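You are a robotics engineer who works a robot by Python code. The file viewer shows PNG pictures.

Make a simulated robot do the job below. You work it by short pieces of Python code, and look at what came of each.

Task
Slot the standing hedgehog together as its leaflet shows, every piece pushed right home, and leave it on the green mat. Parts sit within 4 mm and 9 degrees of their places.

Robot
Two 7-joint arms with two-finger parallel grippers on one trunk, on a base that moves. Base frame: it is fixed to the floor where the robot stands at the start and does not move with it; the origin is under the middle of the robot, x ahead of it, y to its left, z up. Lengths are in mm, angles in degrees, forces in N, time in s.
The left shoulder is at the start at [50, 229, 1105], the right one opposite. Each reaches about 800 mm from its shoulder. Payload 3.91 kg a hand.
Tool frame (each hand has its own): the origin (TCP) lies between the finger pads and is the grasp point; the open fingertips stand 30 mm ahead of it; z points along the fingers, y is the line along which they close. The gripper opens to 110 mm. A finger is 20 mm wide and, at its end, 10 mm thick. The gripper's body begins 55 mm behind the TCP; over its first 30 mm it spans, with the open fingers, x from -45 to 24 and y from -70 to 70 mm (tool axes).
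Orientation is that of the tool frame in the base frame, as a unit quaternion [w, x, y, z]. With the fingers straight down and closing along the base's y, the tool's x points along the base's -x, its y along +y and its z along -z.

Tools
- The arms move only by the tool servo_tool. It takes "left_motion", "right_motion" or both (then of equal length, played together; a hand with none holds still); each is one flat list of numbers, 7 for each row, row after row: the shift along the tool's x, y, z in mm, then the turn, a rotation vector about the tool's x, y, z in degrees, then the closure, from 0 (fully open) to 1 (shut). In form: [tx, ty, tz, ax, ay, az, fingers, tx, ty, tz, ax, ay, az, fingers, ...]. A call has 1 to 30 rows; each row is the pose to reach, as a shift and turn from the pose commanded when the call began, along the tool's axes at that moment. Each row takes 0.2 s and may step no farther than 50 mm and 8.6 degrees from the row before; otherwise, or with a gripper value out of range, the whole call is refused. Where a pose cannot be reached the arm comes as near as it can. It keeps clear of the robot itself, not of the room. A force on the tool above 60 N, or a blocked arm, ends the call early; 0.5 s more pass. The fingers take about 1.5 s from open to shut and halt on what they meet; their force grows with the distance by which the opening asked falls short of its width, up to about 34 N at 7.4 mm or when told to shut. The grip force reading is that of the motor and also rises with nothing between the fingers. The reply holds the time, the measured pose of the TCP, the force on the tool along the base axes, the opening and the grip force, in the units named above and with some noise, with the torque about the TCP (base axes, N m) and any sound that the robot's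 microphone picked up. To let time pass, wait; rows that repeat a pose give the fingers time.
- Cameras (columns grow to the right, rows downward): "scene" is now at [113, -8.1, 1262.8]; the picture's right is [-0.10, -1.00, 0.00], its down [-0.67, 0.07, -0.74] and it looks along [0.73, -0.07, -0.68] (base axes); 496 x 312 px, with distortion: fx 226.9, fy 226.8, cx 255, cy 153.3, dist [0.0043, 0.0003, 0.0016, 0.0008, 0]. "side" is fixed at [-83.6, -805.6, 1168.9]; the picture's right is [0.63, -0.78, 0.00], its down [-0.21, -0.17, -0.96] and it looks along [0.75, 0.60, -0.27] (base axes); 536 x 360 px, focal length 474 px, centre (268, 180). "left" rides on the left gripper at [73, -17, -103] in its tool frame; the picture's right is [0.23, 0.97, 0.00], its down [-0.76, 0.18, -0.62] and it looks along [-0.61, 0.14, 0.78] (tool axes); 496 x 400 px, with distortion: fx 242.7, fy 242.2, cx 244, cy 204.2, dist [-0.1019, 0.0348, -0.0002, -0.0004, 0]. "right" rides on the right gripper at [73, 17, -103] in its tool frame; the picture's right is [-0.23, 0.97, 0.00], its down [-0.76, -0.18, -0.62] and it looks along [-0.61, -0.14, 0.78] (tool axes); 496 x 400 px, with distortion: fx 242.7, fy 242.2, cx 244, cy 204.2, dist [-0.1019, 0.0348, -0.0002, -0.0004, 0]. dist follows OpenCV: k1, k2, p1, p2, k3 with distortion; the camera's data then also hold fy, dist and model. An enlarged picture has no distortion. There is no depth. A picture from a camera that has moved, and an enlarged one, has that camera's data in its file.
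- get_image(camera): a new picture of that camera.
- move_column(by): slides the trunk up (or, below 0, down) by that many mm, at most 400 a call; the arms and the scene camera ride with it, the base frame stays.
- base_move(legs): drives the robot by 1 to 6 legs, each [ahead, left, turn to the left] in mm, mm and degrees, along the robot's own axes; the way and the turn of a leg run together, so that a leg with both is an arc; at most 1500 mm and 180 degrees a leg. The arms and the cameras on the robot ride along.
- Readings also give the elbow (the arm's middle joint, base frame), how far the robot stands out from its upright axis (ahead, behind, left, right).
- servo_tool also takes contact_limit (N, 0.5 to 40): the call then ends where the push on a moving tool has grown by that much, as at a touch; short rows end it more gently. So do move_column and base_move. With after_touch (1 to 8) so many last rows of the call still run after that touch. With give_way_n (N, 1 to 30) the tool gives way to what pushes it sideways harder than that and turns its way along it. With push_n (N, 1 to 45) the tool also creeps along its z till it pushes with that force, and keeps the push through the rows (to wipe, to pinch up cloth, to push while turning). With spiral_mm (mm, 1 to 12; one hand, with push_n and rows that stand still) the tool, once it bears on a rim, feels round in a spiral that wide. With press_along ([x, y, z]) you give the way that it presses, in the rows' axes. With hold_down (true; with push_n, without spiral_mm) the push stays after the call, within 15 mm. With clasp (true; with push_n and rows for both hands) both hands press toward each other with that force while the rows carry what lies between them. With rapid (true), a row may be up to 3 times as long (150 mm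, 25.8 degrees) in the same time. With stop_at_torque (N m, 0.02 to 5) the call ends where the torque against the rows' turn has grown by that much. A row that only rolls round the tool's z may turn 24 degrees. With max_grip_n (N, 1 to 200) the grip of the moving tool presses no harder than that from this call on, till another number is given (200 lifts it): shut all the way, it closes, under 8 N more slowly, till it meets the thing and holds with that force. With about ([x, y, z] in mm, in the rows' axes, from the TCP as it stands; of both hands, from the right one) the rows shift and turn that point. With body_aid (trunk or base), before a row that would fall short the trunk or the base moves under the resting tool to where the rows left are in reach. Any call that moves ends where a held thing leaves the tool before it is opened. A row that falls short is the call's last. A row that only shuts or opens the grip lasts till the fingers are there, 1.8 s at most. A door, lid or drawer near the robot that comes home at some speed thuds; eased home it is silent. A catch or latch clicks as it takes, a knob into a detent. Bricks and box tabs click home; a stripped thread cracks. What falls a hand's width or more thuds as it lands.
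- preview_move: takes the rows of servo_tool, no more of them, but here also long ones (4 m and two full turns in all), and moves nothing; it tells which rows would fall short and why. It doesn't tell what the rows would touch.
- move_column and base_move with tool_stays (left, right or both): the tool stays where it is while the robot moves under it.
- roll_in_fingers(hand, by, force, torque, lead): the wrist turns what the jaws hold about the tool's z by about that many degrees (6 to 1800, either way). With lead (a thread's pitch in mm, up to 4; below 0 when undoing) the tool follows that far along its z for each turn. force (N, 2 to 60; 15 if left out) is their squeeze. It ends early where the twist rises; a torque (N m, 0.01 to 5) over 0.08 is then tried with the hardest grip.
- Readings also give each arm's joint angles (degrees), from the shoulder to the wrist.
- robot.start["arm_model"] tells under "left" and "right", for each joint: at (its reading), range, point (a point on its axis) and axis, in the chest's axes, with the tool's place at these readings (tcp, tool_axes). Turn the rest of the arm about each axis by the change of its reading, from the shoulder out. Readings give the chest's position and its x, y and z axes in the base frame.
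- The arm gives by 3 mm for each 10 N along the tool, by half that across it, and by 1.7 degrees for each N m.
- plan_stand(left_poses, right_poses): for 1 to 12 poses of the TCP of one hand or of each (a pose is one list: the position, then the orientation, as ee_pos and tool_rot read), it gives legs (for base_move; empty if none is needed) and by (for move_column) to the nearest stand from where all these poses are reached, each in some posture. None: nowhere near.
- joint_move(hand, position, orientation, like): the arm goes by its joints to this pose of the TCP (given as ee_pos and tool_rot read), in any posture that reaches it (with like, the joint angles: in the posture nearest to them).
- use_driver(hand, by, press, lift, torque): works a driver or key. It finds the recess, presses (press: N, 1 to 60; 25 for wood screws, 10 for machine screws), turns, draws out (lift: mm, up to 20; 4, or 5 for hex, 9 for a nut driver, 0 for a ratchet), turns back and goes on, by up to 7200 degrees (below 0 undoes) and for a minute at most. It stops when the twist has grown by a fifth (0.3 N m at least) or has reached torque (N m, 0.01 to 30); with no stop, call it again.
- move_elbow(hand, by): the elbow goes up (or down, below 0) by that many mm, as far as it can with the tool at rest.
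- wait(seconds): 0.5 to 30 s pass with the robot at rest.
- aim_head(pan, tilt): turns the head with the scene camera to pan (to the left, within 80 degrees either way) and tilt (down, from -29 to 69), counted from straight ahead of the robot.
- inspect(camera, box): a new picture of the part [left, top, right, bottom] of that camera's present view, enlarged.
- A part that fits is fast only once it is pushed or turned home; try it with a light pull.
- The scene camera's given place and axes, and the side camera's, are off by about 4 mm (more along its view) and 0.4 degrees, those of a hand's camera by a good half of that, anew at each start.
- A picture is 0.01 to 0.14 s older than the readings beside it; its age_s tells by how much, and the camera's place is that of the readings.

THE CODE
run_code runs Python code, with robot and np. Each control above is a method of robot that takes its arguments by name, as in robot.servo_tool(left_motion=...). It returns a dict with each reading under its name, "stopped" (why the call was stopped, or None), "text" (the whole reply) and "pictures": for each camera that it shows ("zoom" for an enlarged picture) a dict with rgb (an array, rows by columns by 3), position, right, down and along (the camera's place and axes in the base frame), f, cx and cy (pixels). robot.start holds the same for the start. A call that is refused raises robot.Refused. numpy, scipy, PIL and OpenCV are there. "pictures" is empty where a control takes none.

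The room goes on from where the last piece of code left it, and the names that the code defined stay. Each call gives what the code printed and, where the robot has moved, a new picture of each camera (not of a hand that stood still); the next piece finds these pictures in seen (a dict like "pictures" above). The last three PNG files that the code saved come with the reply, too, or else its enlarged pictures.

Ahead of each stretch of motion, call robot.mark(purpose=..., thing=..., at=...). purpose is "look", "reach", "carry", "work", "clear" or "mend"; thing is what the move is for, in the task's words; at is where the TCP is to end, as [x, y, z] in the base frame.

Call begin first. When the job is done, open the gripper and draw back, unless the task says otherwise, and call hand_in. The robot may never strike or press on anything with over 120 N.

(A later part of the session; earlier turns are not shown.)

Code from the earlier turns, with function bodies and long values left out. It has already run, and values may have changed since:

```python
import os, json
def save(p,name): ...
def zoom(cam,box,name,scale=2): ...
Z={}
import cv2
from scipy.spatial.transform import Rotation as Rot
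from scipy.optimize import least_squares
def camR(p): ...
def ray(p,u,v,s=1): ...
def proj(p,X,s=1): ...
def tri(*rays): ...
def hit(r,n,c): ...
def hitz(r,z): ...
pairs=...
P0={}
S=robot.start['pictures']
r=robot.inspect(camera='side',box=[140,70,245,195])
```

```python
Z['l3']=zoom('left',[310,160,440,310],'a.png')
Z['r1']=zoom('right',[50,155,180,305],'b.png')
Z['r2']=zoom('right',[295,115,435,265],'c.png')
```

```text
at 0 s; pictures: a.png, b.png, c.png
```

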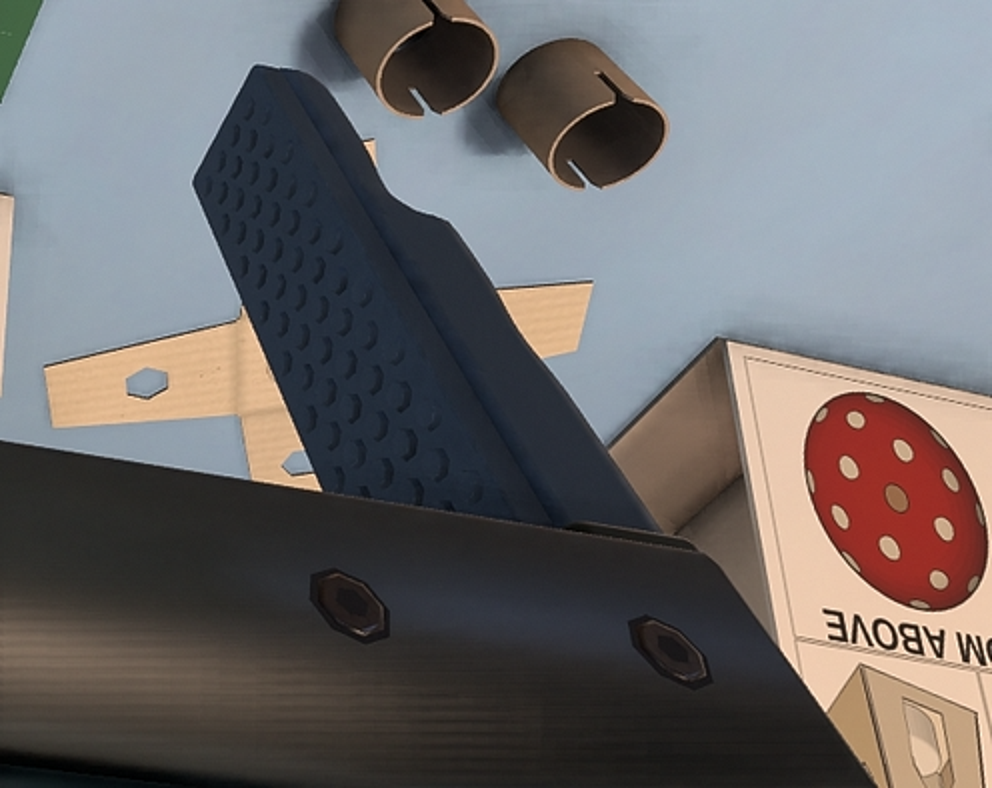

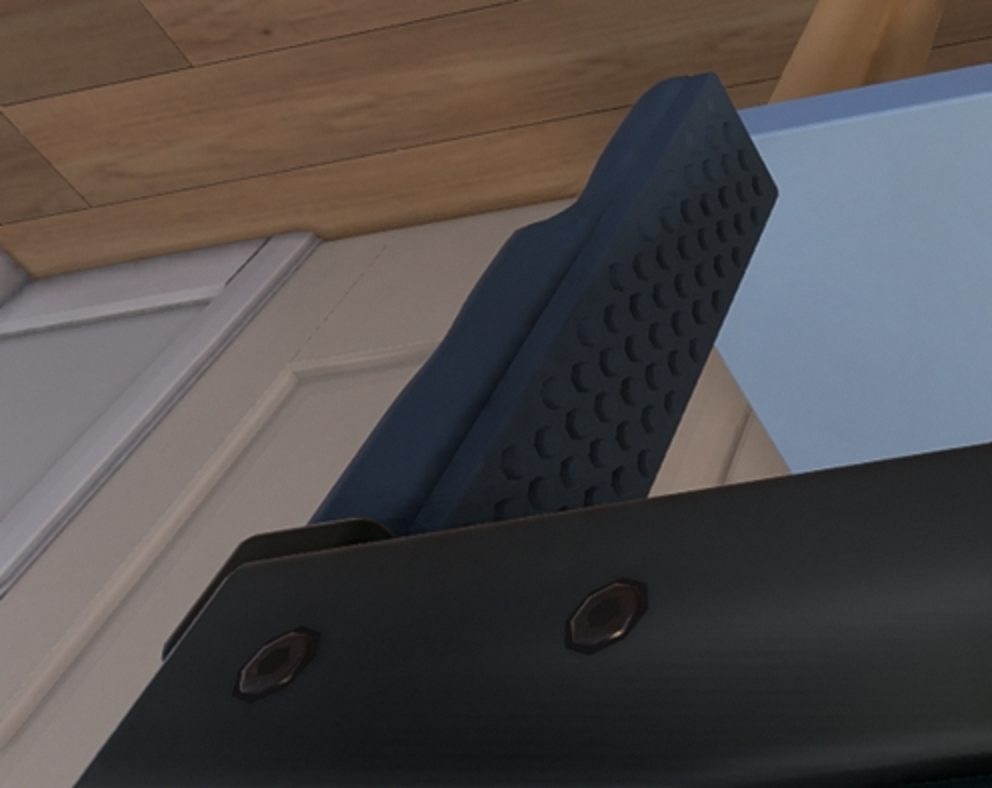

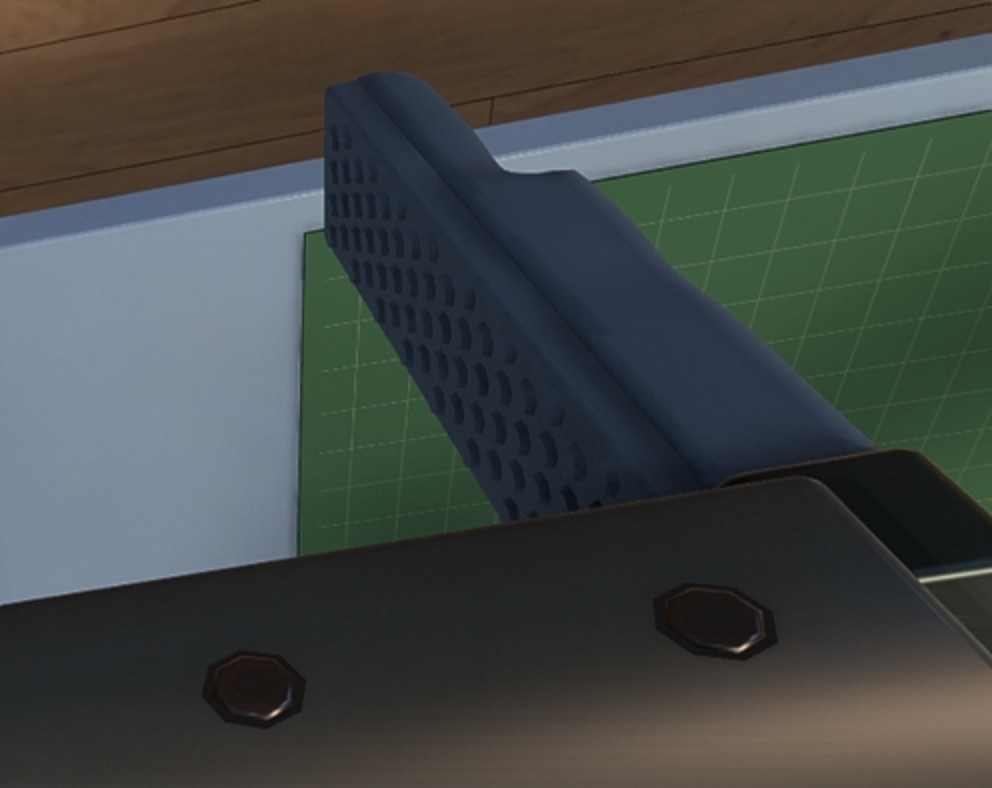

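```python
Z['m1']=zoom('scene',[178,130,338,215],'a.png')
Z['m2']=zoom('side',[95,195,300,290],'b.png')
Z['m3']=zoom('left',[65,5,335,200],'c.png')
```

```text
at 0 s; pictures: a.png, b.png, c.png
```

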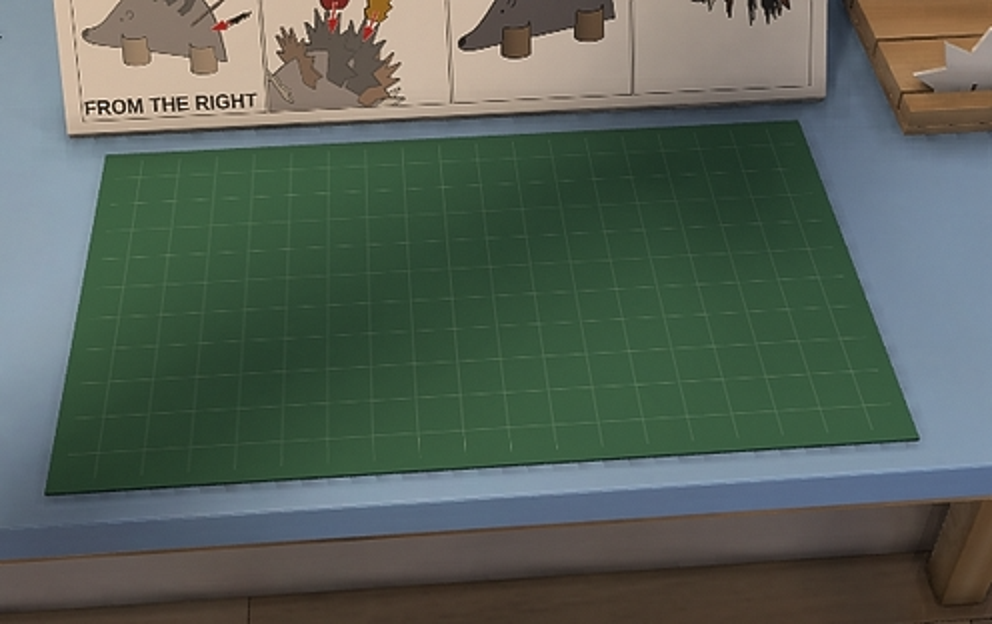

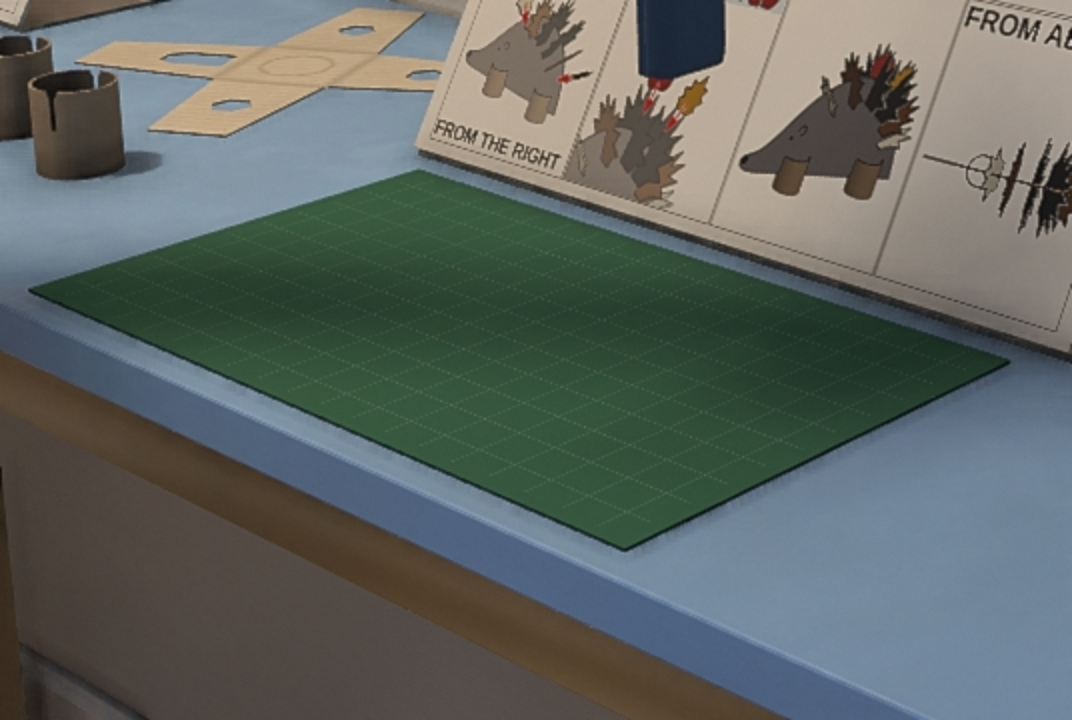

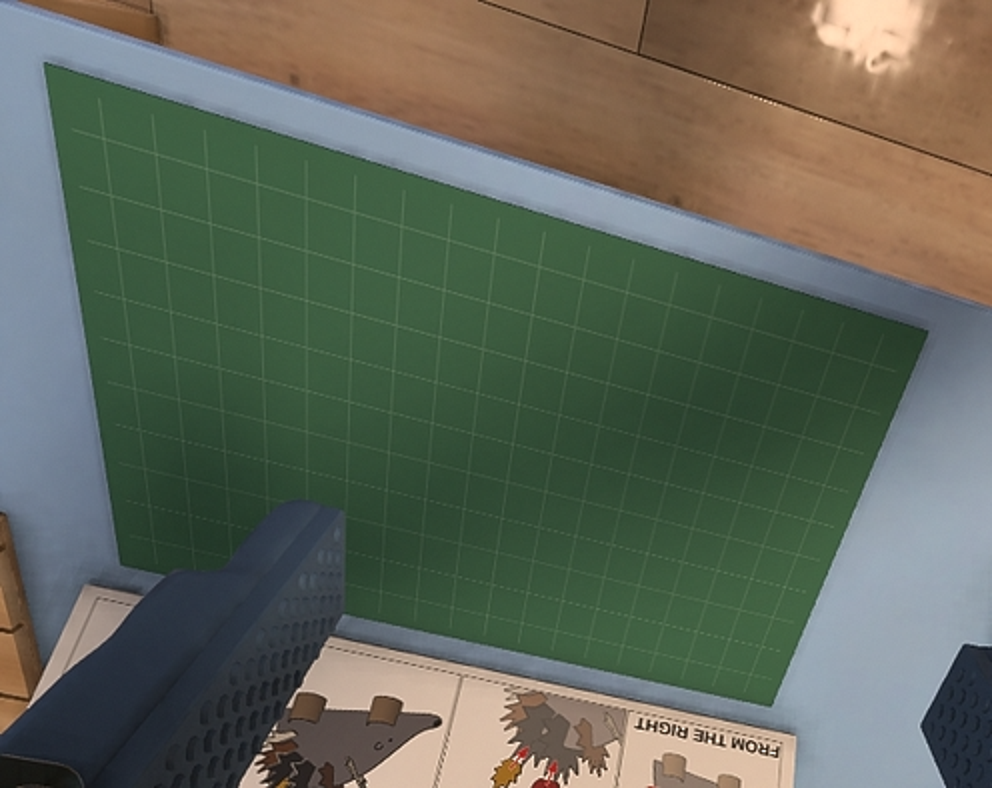

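```python
def q2R(q): return Rot.from_quat([q[1],q[2],q[3],q[0]]).as_matrix()
def R2q(R):
    q=Rot.from_matrix(R).as_quat(); return [float(q[3]),float(q[0]),float(q[1]),float(q[2])]
for k in Z: Z[k]['cam']={'s':'side','c':'scene','l':'left','r':'right'}.get(k[0])
for k,c in dict(g1='side',g2='side',g3='scene',g4='scene',m1='scene',m2='side',m3='left').items(): Z[k]['cam']=c
st=robot.start
H0={h:(np.array(st[h+'_ee_pos'],float),q2R(st[h+'_tool_rot'])) for h in ('left','right')}
for h in H0:
    p=S[h]; print(h,H0[h][1].T@(p['position']-H0[h][0]), H0[h][1].T@camR(p), st[h+'_ee_pos'], st[h+'_tool_rot'])
OBS=[]  # (name, zoomkey, u, v, sigma_px)
for k,(a,b) in pairs.items():
    if k in('cross1','rackFL','rackFR','rackFLb') or 'top' in k or k in ('apple',): continue
    OBS+= [(k,*a),(k,*b)]
OBS+=[('tubeA_near','l1',318,285),('tubeB_near','l1',653,433),('cross3','l3',592,281),('eye','l2',162,486),
 ('bkL_t4','l2',245,445),('bkL_t5','l2',152,449),('bkL_t3','l2',323,423),('bkL_t6','l2',70,436),('whL_t3','l2',270,218),('whL_t2','l2',344,202),
 ('matFL','m1',46,492),('matFR','m1',919,437),('matBR','m1',799,121),('matBL','m1',106,155),
 ('matFL','m2',29,290),('matFR','m2',625,547),('matBR','m2',1010,361),('matBL','m2',419,169),
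 ('matFL','m3',927,332),('matFR','m3',45,64),('matBR','m3',120,565),('matBL','m3',772,707),('matFR','r2',305,234),('matBR','l2',546,204)]
# tool-frame screws: (hand pose, y code, zoom, u, v)
TOBS=[(H0['left'],-2,'l2',501,629),(H0['left'],-1,'l2',913,690),(H0['left'],1,'l3',350,606),(H0['left'],2,'l3',671,652),
 (H0['right'],-2,'r1',277,664),(H0['right'],-1,'r1',606,615),(H0['right'],1,'r2',254,689),(H0['right'],2,'r2',715,621),
 (H0['left'],2,'g3',203,179),(H0['left'],1,'g3',319,175),(H0['left'],-1,'g3',596,166),(H0['left'],-2,'g3',709,162),
 (H0['right'],2,'g1',174,395),(H0['right'],1,'g1',269,406),(H0['right'],-1,'g1',518,435),(H0['right'],-2,'g1',628,447),(H0['right'],2,'g4',906,309)]
# fingertip inner corners (tool coordinates about x=+-10, y=+-55, z=30)
FOBS=[(H0['left'],(1,1),'l3',255,65),(H0['left'],(-1,1),'l3',192,184),(H0['left'],(1,-1),'l2',846,131),(H0['left'],(-1,-1),'l2',844,270),
      (H0['right'],(1,-1),'r1',715,73),(H0['right'],(-1,-1),'r1',779,193),(H0['right'],(1,1),'r2',327,87),(H0['right'],(-1,1),'r2',326,243),
      (H0['right'],(1,1),'g2',182,468),(H0['right'],(-1,1),'g2',294,442)]
CAMS=['scene','side','left','right']
CORR={c:np.zeros(6) for c in CAMS}
def cor(p,d=None,cam=None):
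    d=CORR[cam or p['cam']] if d is None else d
    R=camR(p); U,_,Vt=np.linalg.svd(R); R=U@Vt
    R2=R@Rot.from_rotvec(np.radians(d[3:])).as_matrix()
    q=dict(p); q['position']=np.array(p['position'])+R@d[:3]; q['right'],q['down'],q['along']=R2.T
    return q
PT={}
def bundle(verbose=True):
    names=sorted({o[0] for o in OBS}); names=[n for n in names if len({o[1] for o in OBS if o[0]==n})>1]
    X0=[tri(*[ray(cor(Z[o[1]]),o[2],o[3],2) for o in OBS if o[0]==n])[0] for n in names]
    x0=np.r_[np.concatenate([CORR[c] for c in CAMS]),[20,25,47,-65,10,55,30],np.ravel(X0)]
    idx={n:i for i,n in enumerate(names)}
    def res(x,det=False):
        C={c:x[6*i:6*i+6] for i,c in enumerate(CAMS)}; t=x[24:31]; X=x[31:].reshape(-1,3)
        used={o[1] for o in OBS}|{o[2] for o in TOBS}|{o[2] for o in FOBS}
        ZZ={k:cor(Z[k],C[Z[k]['cam']]) for k in used}
        out=[];lab=[]
        def add(Xw,k,u,v,mm,l):
            p=ZZ[k]; d=np.dot(Xw-p['position'],p['along']); pxmm=2*p['f']/d
            e=proj(p,Xw,2)[0]-[u,v]; s=np.hypot(1.5,mm*pxmm); out.extend(e/s); lab.append((l,k,e/pxmm))
        for n,k,u,v in OBS:
            if n in idx: add(X[idx[n]],k,u,v,0.35,n)
        for (hp,hR),c,k,u,v in TOBS: add(hp+hR@np.array([t[0],np.sign(c)*t[abs(c)],t[3]]),k,u,v,0.3,'screw%d'%c)
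        for (hp,hR),c,k,u,v in FOBS: add(hp+hR@np.array([c[0]*t[4],c[1]*t[5],t[6]]),k,u,v,0.5,'tip%s'%(c,))
        for c in CAMS:
            sg=np.array([3,3,5,.3,.3,.3])*(1 if c in('scene','side') else .6); out.extend(C[c]/sg)
        out.extend((t[4:]-[10,55,30])/0.4)
        return lab if det else np.array(out)
    s=least_squares(res,x0,loss='soft_l1',f_scale=2)
    for i,c in enumerate(CAMS): CORR[c]=s.x[6*i:6*i+6]
    for n in names: PT[n]=s.x[31:].reshape(-1,3)[idx[n]]
    cov=np.linalg.inv(s.jac.T@s.jac); sd=np.sqrt(np.diag(cov))
    if verbose:
        for i,c in enumerate(CAMS): print(c,CORR[c],sd[6*i:6*i+6])
        print('tool',s.x[24:31],'rms',np.sqrt(np.mean(s.fun**2)))
        for l,k,e in res(s.x,True):
            if np.linalg.norm(e)>0.8: print('  big',l,k,e)
    return {n:sd[31+3*idx[n]:34+3*idx[n]] for n in names}
sd=bundle()
for n in PT: print(n,PT[n],sd[n])
```

```text
left [  73.7   -15.49 -102.53] [[ 0.22 -0.76 -0.61]
 [ 0.97  0.18  0.14]
 [ 0.   -0.62  0.78]] [502.6, 13.4, 1083.7] [0.0, 0.0, 1.0, 0.001]
right [  71.84   18.06 -104.  ] [[-0.23 -0.76 -0.61]
 [ 0.97 -0.18 -0.14]
 [-0.   -0.62  0.78]] [318.7, -360.5, 1032.3] [0.0, 0.001, 1.0, 0.0]
scene [ 4.45 -0.29 -1.02 -0.5  -0.29  0.3 ] [1.01 1.06 0.82 0.13 0.13 0.08]
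side [-3.81 -3.45  0.49 -0.53  0.62  0.15] [0.94 1.18 2.41 0.1  0.08 0.12]
left [-1.04  0.11 -2.31 -0.29 -0.11  0.36] [0.29 0.43 0.78 0.13 0.11 0.09]
right [-0.54  0.35  0.76  0.09 -0.25 -0.12] [0.28 0.43 0.77 0.13 0.12 0.13]
tool [ 23.8   25.27  46.13 -64.84   9.88  56.19  30.09] rms 3.856417017665505
  big eye c1 [ 1.27 -0.12]
  big bkL_t4 c1 [-1.17  0.83]
  big bkL_t5 c1 [-8.2  -0.43]
  big bkL_t3 c1 [-0.82  1.01]
  big whL_t2 c2 [-0.76  1.51]
  big whL_t3 c2 [-1.74  0.93]
  big eye l2 [16.69 -1.18]
  big bkL_t4 l2 [-19.19   1.84]
  big bkL_t5 l2 [-2.75 -0.27]
  big bkL_t3 l2 [-17.2    8.33]
  big bkL_t6 l2 [  0.43 -10.99]
  big whL_t3 l2 [-17.29   0.91]
  big whL_t2 l2 [-15.58   7.19]
  big matFL m1 [ 0.9  -0.02]
  big matFR m1 [1.7  0.22]
  big matBR m1 [ 5.89 -1.34]
  big matFR m2 [-0.11 -1.24]
  big matBR m2 [ 2.5  -2.23]
  big matBL m2 [ 0.96 -0.3 ]
  big matFL m3 [0.86 0.42]
  big matFR m3 [1.56 0.28]
  big matBR m3 [ 2.17 -1.55]
  big matBL m3 [ 3.04 -0.96]
  big matFR r2 [-0.74 -0.44]
  big matBR l2 [ 2.15 -1.59]
  big tip(1, 1) l3 [ 0.05 -0.91]
  big tip(-1, 1) l3 [ 0.09 -0.85]
  big tip(-1, 1) g2 [ 0.22 -0.88]
bkL_slot [ 791.38 -380.48  799.51] [1.65 1.17 1.58]
bkL_t3 [ 793.52 -341.89  821.28] [1.69 1.17 1.55]
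bkL_t4 [ 793.87 -366.31  832.07] [1.7  1.21 1.57]
bkL_t5 [ 800.83 -390.01  829.18] [1.69 1.31 1.61]
bkL_t6 [ 791.95 -418.74  822.26] [1.53 1.24 1.49]
bkR_slot [ 787.84 -527.09  799.53] [1.84 1.4  1.69]
bkR_t3 [ 790.25 -488.72  821.79] [1.75 1.33 1.62]
bkR_t4 [ 789.83 -513.15  832.97] [1.78 1.37 1.63]
bkR_t5 [ 788.83 -540.32  832.94] [1.82 1.42 1.65]
bkR_t6 [ 787.89 -565.12  821.94] [1.88 1.47 1.69]
bkR_t7 [ 787.53 -583.16  801.49] [1.94 1.51 1.75]
brL_slot [ 740.2  -434.1   770.27] [1.59 1.19 1.58]
brL_t3 [ 742.33 -411.04  815.7 ] [1.51 1.14 1.49]
brL_t4 [ 742.09 -434.56  821.32] [1.53 1.17 1.49]
brR_slot [ 737.28 -545.38  770.58] [1.76 1.37 1.68]
brR_t3 [ 740.07 -522.11  815.75] [1.67 1.32 1.58]
brR_t4 [ 739.76 -545.47  821.29] [1.7  1.37 1.6 ]
cross2 [687.96 268.15 744.64] [1.78 1.75 1.88]
cross3 [726.18 463.21 739.88] [2.44 3.05 2.47]
eye [ 843.39 -400.89  804.59] [1.91 1.32 1.75]
leaf [ 690.41 -569.35  799.71] [1.63 1.36 1.58]
matBL [712.97 139.79 746.88] [1.93 1.54 1.92]
matBR [ 693.83 -251.23  754.64] [1.74 1.45 1.99]
matFL [486.38 143.01 751.16] [1.09 1.08 1.54]
matFR [ 471.96 -241.45  757.22] [0.86 0.74 1.22]
slot1 [ 843.   -445.12  855.52] [1.83 1.33 1.63]
slot2 [ 841.47 -475.71  871.15] [1.85 1.37 1.63]
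slot3 [ 840.6  -510.14  869.45] [1.9  1.43 1.66]
slot4 [ 840.11 -536.98  852.64] [1.97 1.48 1.71]
slot5 [ 840.62 -554.49  830.34] [2.03 1.52 1.76]
slot6 [ 840.79 -564.01  805.81] [2.08 1.54 1.81]
tubeA_near [588.73 273.79 771.98] [1.38 1.52 1.74]
tubeB_near [605.96 363.73 770.33] [1.62 2.05 1.97]
whL_slot [ 693.37 -342.2   771.28] [1.35 1.01 1.43]
whL_t2 [ 695.31 -318.66  800.41] [1.39 1.01 1.4 ]
whL_t3 [ 696.4  -341.42  807.88] [1.38 1.13 1.44]
whR_slot [ 691.22 -427.76  771.47] [1.44 1.11 1.49]
whR_t2 [ 692.84 -404.89  800.97] [1.38 1.07 1.42]
whR_t3 [ 693.24 -427.97  808.96] [1.4  1.1  1.43]
at 0 s; pictures: none, as the robot has not moved
```

```python
OBS=[o for o in OBS if not (o[1]=='l2' and o[0][:2] in('bk','wh'))]
OBS+=[('bkL_t3','l2',245,445),('bkL_t4','l2',152,449),('bkL_t5','l2',70,436),('bkL_t6','l2',24,406),('whL_t2','l2',270,218),('whL_t3','l2',181,214)]
for c in CAMS: CORR[c]=np.zeros(6)
sd=bundle()
for n in PT: print(n,PT[n],sd[n])
print({a:b for a,b in Z['l2'].items() if a!='rgb'})
```

```text
scene [1.4  3.   0.47 0.01 0.18 0.33] [0.9  0.92 0.73 0.11 0.11 0.07]
side [ 0.01  4.56  5.23  0.3   0.23 -0.14] [0.82 1.01 2.18 0.08 0.07 0.11]
left [-1.73  0.62 -0.38  0.12  0.22  0.04] [0.27 0.4  0.68 0.11 0.11 0.07]
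right [-0.91 -0.04  1.92 -0.09 -0.03 -0.04] [0.25 0.42 0.68 0.12 0.11 0.12]
tool [ 23.62  25.07  45.69 -64.13   9.78  55.67  29.89] rms 0.3387643746893893
bkL_slot [ 782.97 -379.49  810.45] [1.4  1.06 1.34]
bkL_t3 [ 785.39 -341.49  832.27] [1.23 1.01 1.25]
bkL_t4 [ 784.5  -366.13  843.34] [1.22 1.02 1.25]
bkL_t5 [ 783.39 -393.14  843.84] [1.25 1.07 1.27]
bkL_t6 [ 782.66 -417.44  832.69] [1.27 1.1  1.3 ]
bkR_slot [ 778.87 -524.46  810.53] [1.57 1.25 1.46]
bkR_t3 [ 781.51 -486.58  832.27] [1.5  1.19 1.4 ]
bkR_t4 [ 780.97 -510.75  843.25] [1.52 1.23 1.41]
bkR_t5 [ 779.79 -537.6   843.26] [1.56 1.27 1.43]
bkR_t6 [ 778.64 -562.06  832.54] [1.61 1.32 1.47]
bkR_t7 [ 778.09 -579.8   812.6 ] [1.65 1.35 1.51]
brL_slot [ 732.99 -432.66  780.94] [1.37 1.08 1.36]
brL_t3 [ 735.21 -409.85  825.43] [1.3  1.04 1.28]
brL_t4 [ 734.9  -433.16  830.94] [1.32 1.06 1.29]
brR_slot [ 729.46 -542.69  781.42] [1.5  1.23 1.46]
brR_t3 [ 732.41 -519.8   825.57] [1.44 1.19 1.37]
brR_t4 [ 731.93 -542.91  831.05] [1.46 1.23 1.39]
cross2 [675.26 255.92 760.41] [1.41 1.43 1.47]
cross3 [706.04 439.42 760.58] [1.8  2.32 1.86]
eye [ 834.61 -399.    815.36] [1.41 1.14 1.38]
leaf [ 683.55 -566.7   809.19] [1.4  1.22 1.39]
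matBL [701.55 132.85 760.93] [1.52 1.23 1.54]
matBR [ 690.97 -246.85  760.72] [1.08 0.87 1.23]
matFL [482.45 138.16 760.83] [0.93 0.89 1.31]
matFR [ 472.25 -240.59  761.1 ] [0.74 0.61 0.99]
slot1 [ 833.09 -443.33  866.15] [1.57 1.19 1.4 ]
slot2 [ 831.51 -473.6   881.45] [1.59 1.23 1.4 ]
slot3 [ 830.46 -507.63  879.81] [1.63 1.28 1.43]
slot4 [ 829.72 -534.11  863.37] [1.68 1.33 1.47]
slot5 [ 830.04 -551.33  841.61] [1.73 1.36 1.52]
slot6 [ 830.06 -560.65  817.66] [1.76 1.37 1.56]
tubeA_near [579.26 263.11 785.41] [1.07 1.19 1.37]
tubeB_near [594.   348.26 785.74] [1.23 1.58 1.53]
whL_slot [ 687.58 -341.73  781.08] [1.17 0.93 1.22]
whL_t2 [ 689.75 -318.69  810.23] [1.   0.87 1.13]
whL_t3 [ 689.29 -341.96  818.2 ] [1.   0.89 1.13]
whR_slot [ 685.29 -426.53  781.23] [1.24 1.01 1.29]
whR_t2 [ 686.97 -403.87  810.12] [1.19 0.97 1.23]
whR_t3 [ 687.28 -426.76  817.98] [1.21 1.   1.24]
{'position': array([ 428.9,   -2.3, 1186.2]), 'right': array([-0.22,  0.97,  0.  ]), 'down': array([0.76, 0.18, 0.62]), 'along': array([ 0.61,  0.14, -0.78]), 'f': 553.3, 'cx': 632.9, 'cy': 231.9, 'age_s': 0.031, 'cam': 'left'}
at 0 s; pictures: none, as the robot has not moved
```

```python
def R_(k,u,v): return ray(cor(Z[k]),u,v,2)
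for uv in [(0,612),(250,596),(900,556)]: print('skirting foot',hitz(R_('m1',*uv),0))
for uv in [(0,530),(990,465)]: print('table front',hitz(R_('m1',*uv),759.5))
print('table back',hitz(R_('c1',10,392),759.5),hitz(R_('s3',1060,332),759.5),hitz(R_('s3',1030,326),759.5))
print('table right',hitz(R_('g4',400,350),759.5),hitz(R_('g4',640,610),759.5))
sc=cor(S['scene'],cam='scene'); si=cor(S['side'],cam='side')
print('leaflet top right',tri(ray(sc,313,45.5),ray(si,341.5,113.5)))
print('leaflet bottom right',tri(R_('m1',826,98),ray(si,301,241)))
for uv in [(165,150),(240,168)]: pass
print('leaflet stand foot',hitz(R_('s2',205,140),761))
print('leg feet',hitz(ray(sc,355,280),0),hitz(ray(sc,334,220),0),hitz(ray(sc,50,303),0),hitz(ray(sc,82,238),0))
print('rack',tri(R_('s2',106,476),R_('c2',33,503)),tri(R_('s3',728,640),R_('c2',979,452)),hitz(R_('s3',1029,326),776))
# rectified views of the planes
def rectify(p,o,ex,ey,w,h,res=0.2,s=1):
    a=np.arange(0,w,res)+res/2; b=np.arange(0,h,res)+res/2
    A,B=np.meshgrid(a,b); X=np.array(o)+A[...,None]*np.array(ex)+B[...,None]*np.array(ey)
    uv=proj(p,X.reshape(-1,3)).reshape(len(b),len(a),2).astype(np.float32)-0.5
    return cv2.remap(np.ascontiguousarray(p['rgb']),uv[...,0],uv[...,1],cv2.INTER_CUBIC)
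def grid(im,x0,y0,res,step=10,sx=1,sy=-1,col=(0,255,255),gain=1):
    im=np.clip(im.astype(float)*gain,0,255).astype(np.uint8); ov=im.copy(); h,w=im.shape[:2]
    xs=np.arange(np.ceil(min(x0,x0+sx*w*res)/step)*step,max(x0,x0+sx*w*res),step)
    ys=np.arange(np.ceil(min(y0,y0+sy*h*res)/step)*step,max(y0,y0+sy*h*res),step)
    for x in xs: c=int((x-x0)*sx/res); cv2.line(ov,(c,0),(c,h),col,1)
    for y in ys: c=int((y-y0)*sy/res); cv2.line(ov,(0,c),(w,c),col,1)
    im=cv2.addWeighted(im,.75,ov,.25,0)
    for x in xs: cv2.putText(im,'%g'%x,(int((x-x0)*sx/res)+2,12),0,.38,col,1)
    for y in ys: cv2.putText(im,'%g'%y,(2,int((y-y0)*sy/res)-2),0,.38,col,1)
    return im
th=np.radians(-1.55); EU=np.array([np.sin(th),-np.cos(th),0]); EN=np.array([np.cos(th),np.sin(th),0])  # along rack (to the right), across rack
print(EU,EN)
for n in PT: 
    if n[:3] not in('mat','cro','tub'): print(n,'n %.1f u %.1f z %.1f'%(PT[n]@EN,PT[n]@EU,PT[n][2]))
```

```text
skirting foot [907.03 391.38   0.  ]
skirting foot [899.25 143.01   0.  ]
skirting foot [ 876.51 -523.55    0.  ]
table front [466.36 155.47 759.5 ]
table front [ 455.47 -267.09  759.5 ]
table back [ 896.83 -341.65  759.5 ] [ 888.98 -603.21  759.5 ] [ 888.13 -597.05  759.5 ]
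table right [ 668.97 -614.75  759.5 ] [ 470.93 -609.25  759.5 ]
leaflet top right (array([ 853.1 , -270.86, 1024.05]), [1.0474694018825323, 1.0474694018821196])
leaflet bottom right (array([ 708.26, -267.37,  763.04]), [1.523367465288719, 1.5233674652887133])
leaflet stand foot [ 912.4  -173.13  761.  ]
leg feet [ 473.87 -554.88    0.  ] [ 814.42 -571.13    0.  ] [528.68 934.82   0.  ] [854.33 932.36   0.  ]
rack (array([ 673.76, -302.09,  776.59]), [0.3744871728939506, 0.37448717289386035]) (array([ 666.23, -600.51,  776.63]), [0.2538823521123191, 0.25388235211206966]) [ 848.38 -605.31  776.  ]
[-0.03 -1.    0.  ] [ 1.   -0.03  0.  ]
bkL_slot n 792.9 u 358.2 z 810.4
bkL_t3 n 794.3 u 320.1 z 832.3
bkL_t4 n 794.1 u 344.8 z 843.3
bkL_t5 n 793.7 u 371.8 z 843.8
bkL_t6 n 793.7 u 396.1 z 832.7
bkR_slot n 792.8 u 503.2 z 810.5
bkR_t3 n 794.4 u 465.3 z 832.3
bkR_t4 n 794.5 u 489.4 z 843.2
bkR_t5 n 794.1 u 516.3 z 843.3
bkR_t6 n 793.6 u 540.8 z 832.5
bkR_t7 n 793.5 u 558.5 z 812.6
brL_slot n 744.4 u 412.7 z 780.9
brL_t3 n 746.0 u 389.8 z 825.4
brL_t4 n 746.3 u 413.1 z 830.9
brR_slot n 743.9 u 522.8 z 781.4
brR_t3 n 746.2 u 499.8 z 825.6
brR_t4 n 746.3 u 522.9 z 831.1
eye n 845.1 u 376.3 z 815.4
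leaf n 698.6 u 548.0 z 809.2
slot1 n 844.8 u 420.6 z 866.1
slot2 n 844.0 u 450.9 z 881.5
slot3 n 843.9 u 485.0 z 879.8
slot4 n 843.9 u 511.5 z 863.4
slot5 n 844.6 u 528.7 z 841.6
slot6 n 844.9 u 538.0 z 817.7
whL_slot n 696.6 u 323.0 z 781.1
whL_t2 n 698.1 u 299.9 z 810.2
whL_t3 n 698.3 u 323.2 z 818.2
whR_slot n 696.6 u 407.8 z 781.2
whR_t2 n 697.6 u 385.1 z 810.1
whR_t3 n 698.6 u 408.0 z 818.0
at 0 s; pictures: none, as the robot has not moved
```

```python
Z['w1']=zoom('side',[60,0,270,140],'a.png'); Z['w1']['cam']='side'
Z['w2']=zoom('side',[0,270,135,360],'b.png'); Z['w2']['cam']='side'
Z['w3']=zoom('scene',[0,195,140,290],'c.png'); Z['w3']['cam']='scene'
```

```text
at 0 s; pictures: a.png, b.png, c.png
```

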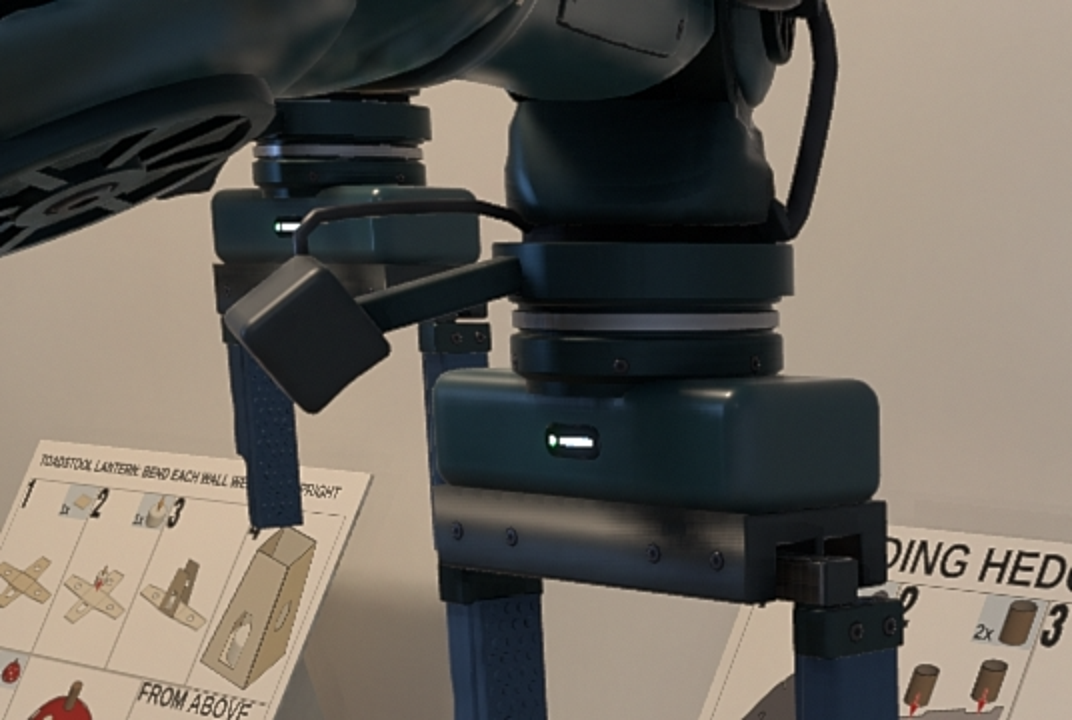

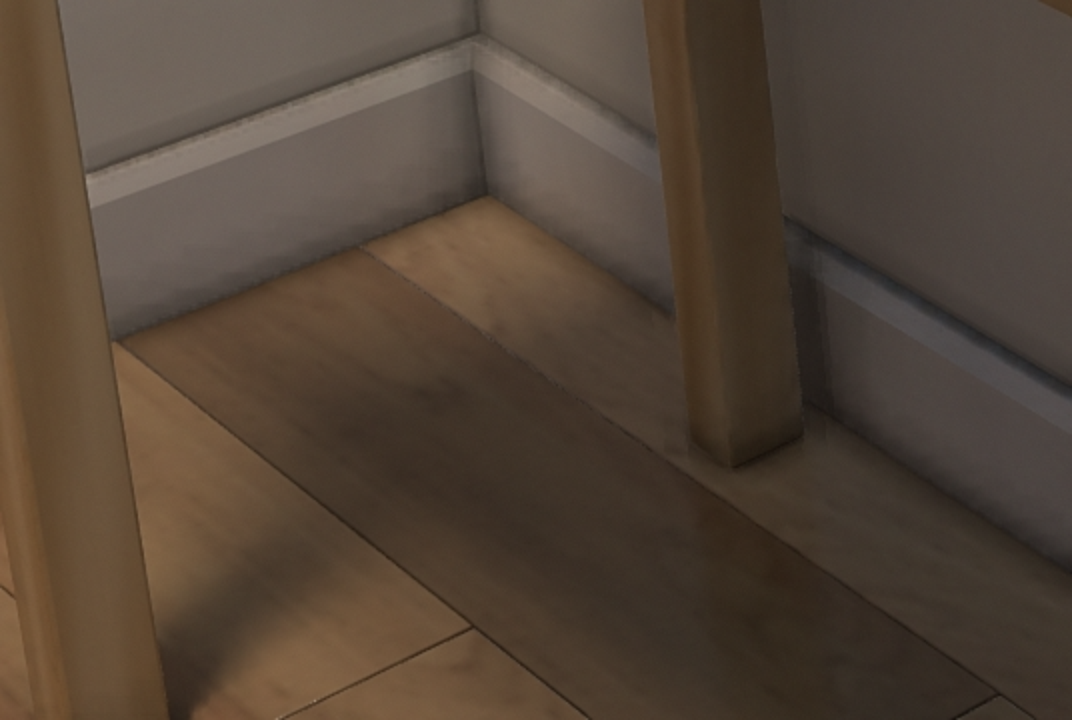

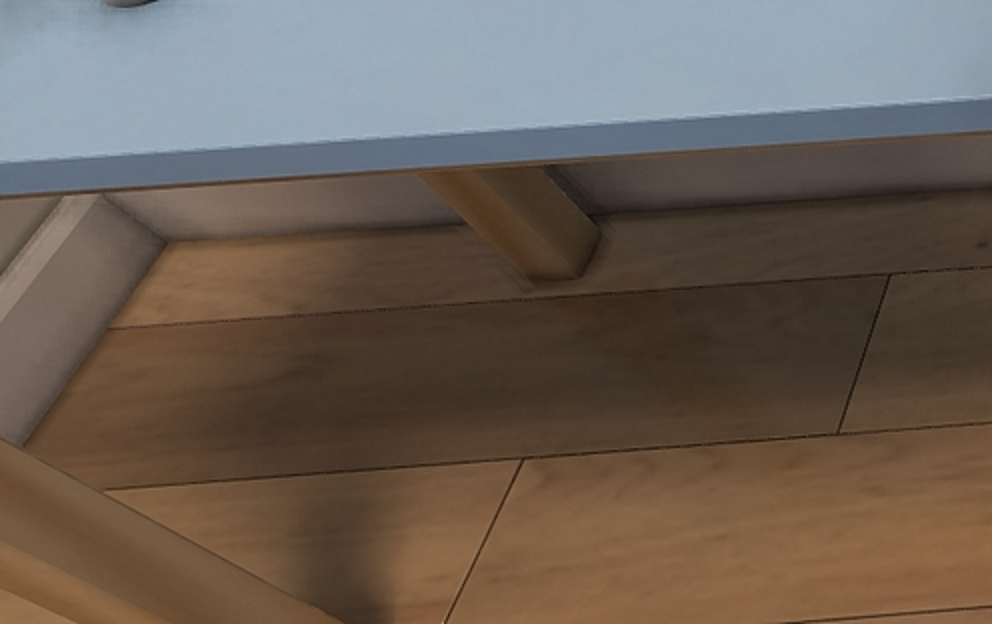

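```python
def Rz(a): return Rot.from_euler('z',a,degrees=True).as_matrix()
def Rx(a): return Rot.from_euler('x',a,degrees=True).as_matrix()
def Ry(a): return Rot.from_euler('y',a,degrees=True).as_matrix()
RD=np.diag([-1.,1,-1])
def pose(p,R): return [float(v) for v in p]+R2q(R)
RP=Rz(90-1.55)@RD
rp=[pose([833,-470,890],RP),pose([783,-380,840],RP),pose([779,-525,840],RP),pose([688,-342,820],RP),pose([683,-567,810],RP),
    pose([570,-60,915],RP),pose([570,-190,845],Rx(78)@RD),pose([570,-20,930],Rx(-25)@RD),pose([570,-130,930],Rx(37)@RP)]
lp=[pose([598,272,820],Rz(26)@RD),pose([614,356,820],Rz(21)@RD),pose([570,-100,820],Rz(-90)@RD),pose([570,20,820],Rz(-90)@RD),pose([570,70,840],Rx(-55)@Rz(-90)@RD)]
print((Rx(78)@RD)[:,2],(Rx(-55)@Rz(-90)@RD))
r=robot.plan_stand(left_poses=lp,right_poses=rp); print(r['text'])
rc=cor(S['right'],cam='right')
for z in (0,200,400,600):
    print(z,[hitz(ray(rc,u,0),z)[:2].round() for u in (250,330,400,450,495)])
zoom('scene',[140,240,360,312],'a.png')
```

```text
[ 0.    0.98 -0.21] [[-0.    1.    0.  ]
 [ 0.57  0.   -0.82]
 [-0.82 -0.   -0.57]]
legs: [[300.0, -75.0, 0.0]]
by: 0.0
0 [array([ 191., -307.]), array([256., -16.]), array([311., 242.]), array([354., 423.]), array([397., 581.])]
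200 [array([ 201., -314.]), array([254., -74.]), array([300., 138.]), array([335., 288.]), array([371., 418.])]
400 [array([ 211., -320.]), array([ 253., -132.]), array([289.,  35.]), array([317., 153.]), array([344., 255.])]
600 [array([ 221., -326.]), array([ 251., -189.]), array([278., -68.]), array([298.,  18.]), array([318.,  92.])]
at 0 s; pictures: scene, side, a.png
```

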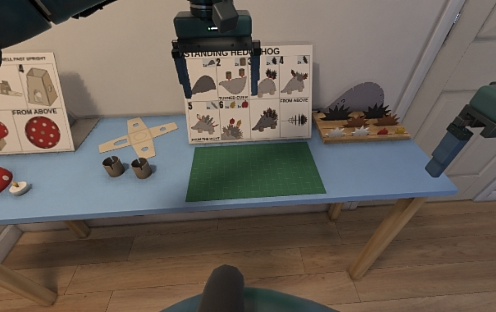

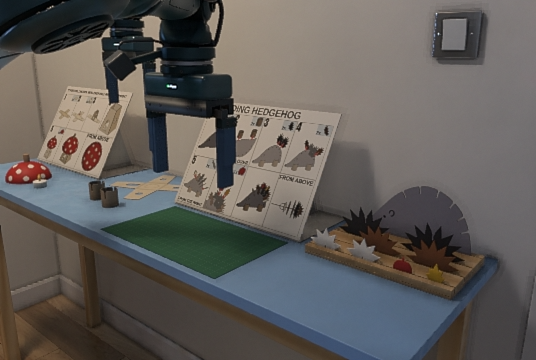

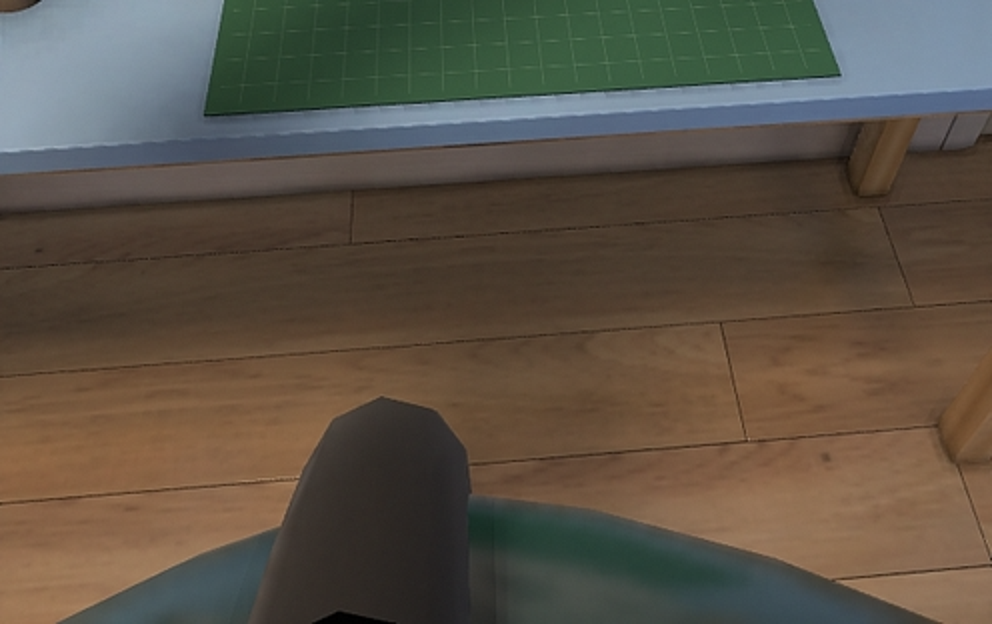

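```python
AM=robot.start['arm_model']
def fk(h,q,full=False):
    m=AM[h]; R=np.eye(3); t=np.zeros(3); pts=[]
    for a0,p,ax,qi in zip(m['at'],m['point'],m['axis'],q):
        p=np.array(p); ax=np.array(ax)/np.linalg.norm(ax); pts.append(R@p+t)
        Ri=Rot.from_rotvec(ax*np.radians(qi-a0)).as_matrix(); t=t+R@(p-Ri@p); R=R@Ri
    out=(R@np.array(m['tcp'])+t, R@np.array(m['tool_axes']).T)
    return out+(pts,) if full else out
def ik(h,p,R,q0,chest,head=0):
    rg=np.array(AM[h]['range']); Rc=Rz(head); p=Rc.T@(np.array(p)-chest); R=Rc.T@R; mid=rg.mean(1); hw=(rg[:,1]-rg[:,0])/2
    def f(q):
        a,B=fk(h,q); return np.r_[a-p,np.degrees(Rot.from_matrix(R.T@B).as_rotvec())*3,(q-q0)*0.004,((q-mid)/hw)**3*0.8]
    s=least_squares(f,np.clip(q0,rg[:,0]+1,rg[:,1]-1),bounds=(rg[:,0],rg[:,1]))
    return s.x,np.linalg.norm(s.fun[:6]),fk(h,s.x,True)[2][3]+chest
lp=[pose([598,272,820],Rz(26)@RD),pose([614,356,820],Rz(21)@RD),pose([580,-150,820],Rz(90)@RD),pose([580,-30,820],Rz(90)@RD),pose([580,30,830],Rx(-68)@Rz(90)@RD)]
for chest in ([200,-170,1105],[240,-130,1105]):
    print(chest)
    for h,L in (('right',rp),('left',lp)):
        q=np.array(AM[h]['at'])
        for P in L:
            q,e,el=ik(h,P[:3],q2R(P[3:]),q,np.array(chest)); print(' ',h,np.array(P[:3]),q.round(),'err %.1f'%e,'elbow',el.round())
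```

```text
[200, -170, 1105]
  right [ 833. -470.  890.] [-66. 147.  39.  68. 125. -56. -70.] err 45.0 elbow [ 500. -557. 1199.]
  right [ 783. -380.  840.] [-66. 147.  40.  86. 116. -46. -52.] err 54.5 elbow [ 500. -557. 1200.]
  right [ 779. -525.  840.] [-66. 147.  25.  70. 134. -51. -78.] err 19.6 elbow [ 499. -561. 1196.]
  right [ 688. -342.  820.] [-66. 147.  41. 101. 106. -46. -35.] err 31.8 elbow [ 500. -557. 1200.]
  right [ 683. -567.  810.] [-65. 132.  28.  85. 116. -51. -70.] err 0.0 elbow [ 449. -625. 1180.]
  right [570. -60. 915.] [-66. 147.  67. 125.  99. -41.  -1.] err 151.3 elbow [ 500. -552. 1208.]
  right [ 570. -190.  845.] [-66. 147.  25. 120.  68.  33.  99.] err 55.4 elbow [ 499. -561. 1196.]
  right [570. -20. 930.] [-66. 147.  73. 125. 100. -52.  88.] err 224.9 elbow [ 499. -552. 1210.]
  right [ 570. -130.  930.] [-66. 147.  60. 122. 107. -24. -12.] err 34.7 elbow [ 500. -553. 1205.]
  left [598. 272. 820.] [  72.   80.  -87.  101.  -96.   76. -132.] err 0.0 elbow [ 320.  361. 1083.]
  left [614. 356. 820.] [  68.   80.  -81.   84.  -93.   77. -154.] err 0.0 elbow [ 321.  360. 1079.]
  left [ 580. -150.  820.] [  83.   19. -100.  105. -100.   80.   -3.] err 0.0 elbow [ 546.  143. 1067.]
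  left [580. -30. 820.] [  84.   42. -101.  117. -101.   78.  -13.] err 0.0 elbow [ 493.  250. 1074.]
  left [580.  30. 830.] [ 33.  68. -58. 102. -39.  54. -97.] err 0.0 elbow [ 330.  340. 1001.]
[240, -130, 1105]
  right [ 833. -470.  890.] [-66. 147.  35.  65. 129. -62. -76.] err 13.4 elbow [ 540. -518. 1198.]
  right [ 783. -380.  840.] [-66. 147.  37.  85. 118. -51. -55.] err 18.9 elbow [ 540. -518. 1199.]
  right [ 779. -525.  840.] [-66. 142.  25.  70. 131. -55. -81.] err 0.0 elbow [ 525. -544. 1190.]
  right [ 688. -342.  820.] [-66. 146.  38. 103. 105. -50. -34.] err 0.0 elbow [ 538. -522. 1198.]
  right [ 683. -567.  810.] [-57. 124.  21.  91. 112. -50. -73.] err 0.0 elbow [ 450. -613. 1185.]
  right [570. -60. 915.] [-66. 147.  68. 129.  99. -47.   3.] err 118.3 elbow [ 540. -512. 1208.]
  right [ 570. -190.  845.] [-66. 147.  16. 123.  68.  42.  92.] err 33.9 elbow [ 538. -523. 1194.]
  right [570. -20. 930.] [-66. 147.  74. 128. 102. -57.  91.] err 193.6 elbow [ 539. -512. 1210.]
  right [ 570. -130.  930.] [-64. 147.  58. 128. 101. -27.  -4.] err 0.0 elbow [ 537. -514. 1212.]
  left [598. 272. 820.] [  69.   84.  -86.  114.  -99.   76. -123.] err 0.0 elbow [ 340.  405. 1087.]
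  left [614. 356. 820.] [  60.   86.  -76.  100.  -95.   75. -145.] err 0.0 elbow [ 328.  407. 1089.]
  left [ 580. -150.  820.] [  83.   12. -101.  107. -100.   80.    7.] err 0.0 elbow [ 594.  146. 1064.]
  left [580. -30. 820.] [  85.   35. -104.  122. -103.   78.   -1.] err 0.0 elbow [ 553.  262. 1076.]
  left [580.  30. 830.] [ 28.  70. -59. 113. -43.  45. -93.] err 0.0 elbow [ 358.  383. 1000.]
at 0 s; pictures: none, as the robot has not moved
```

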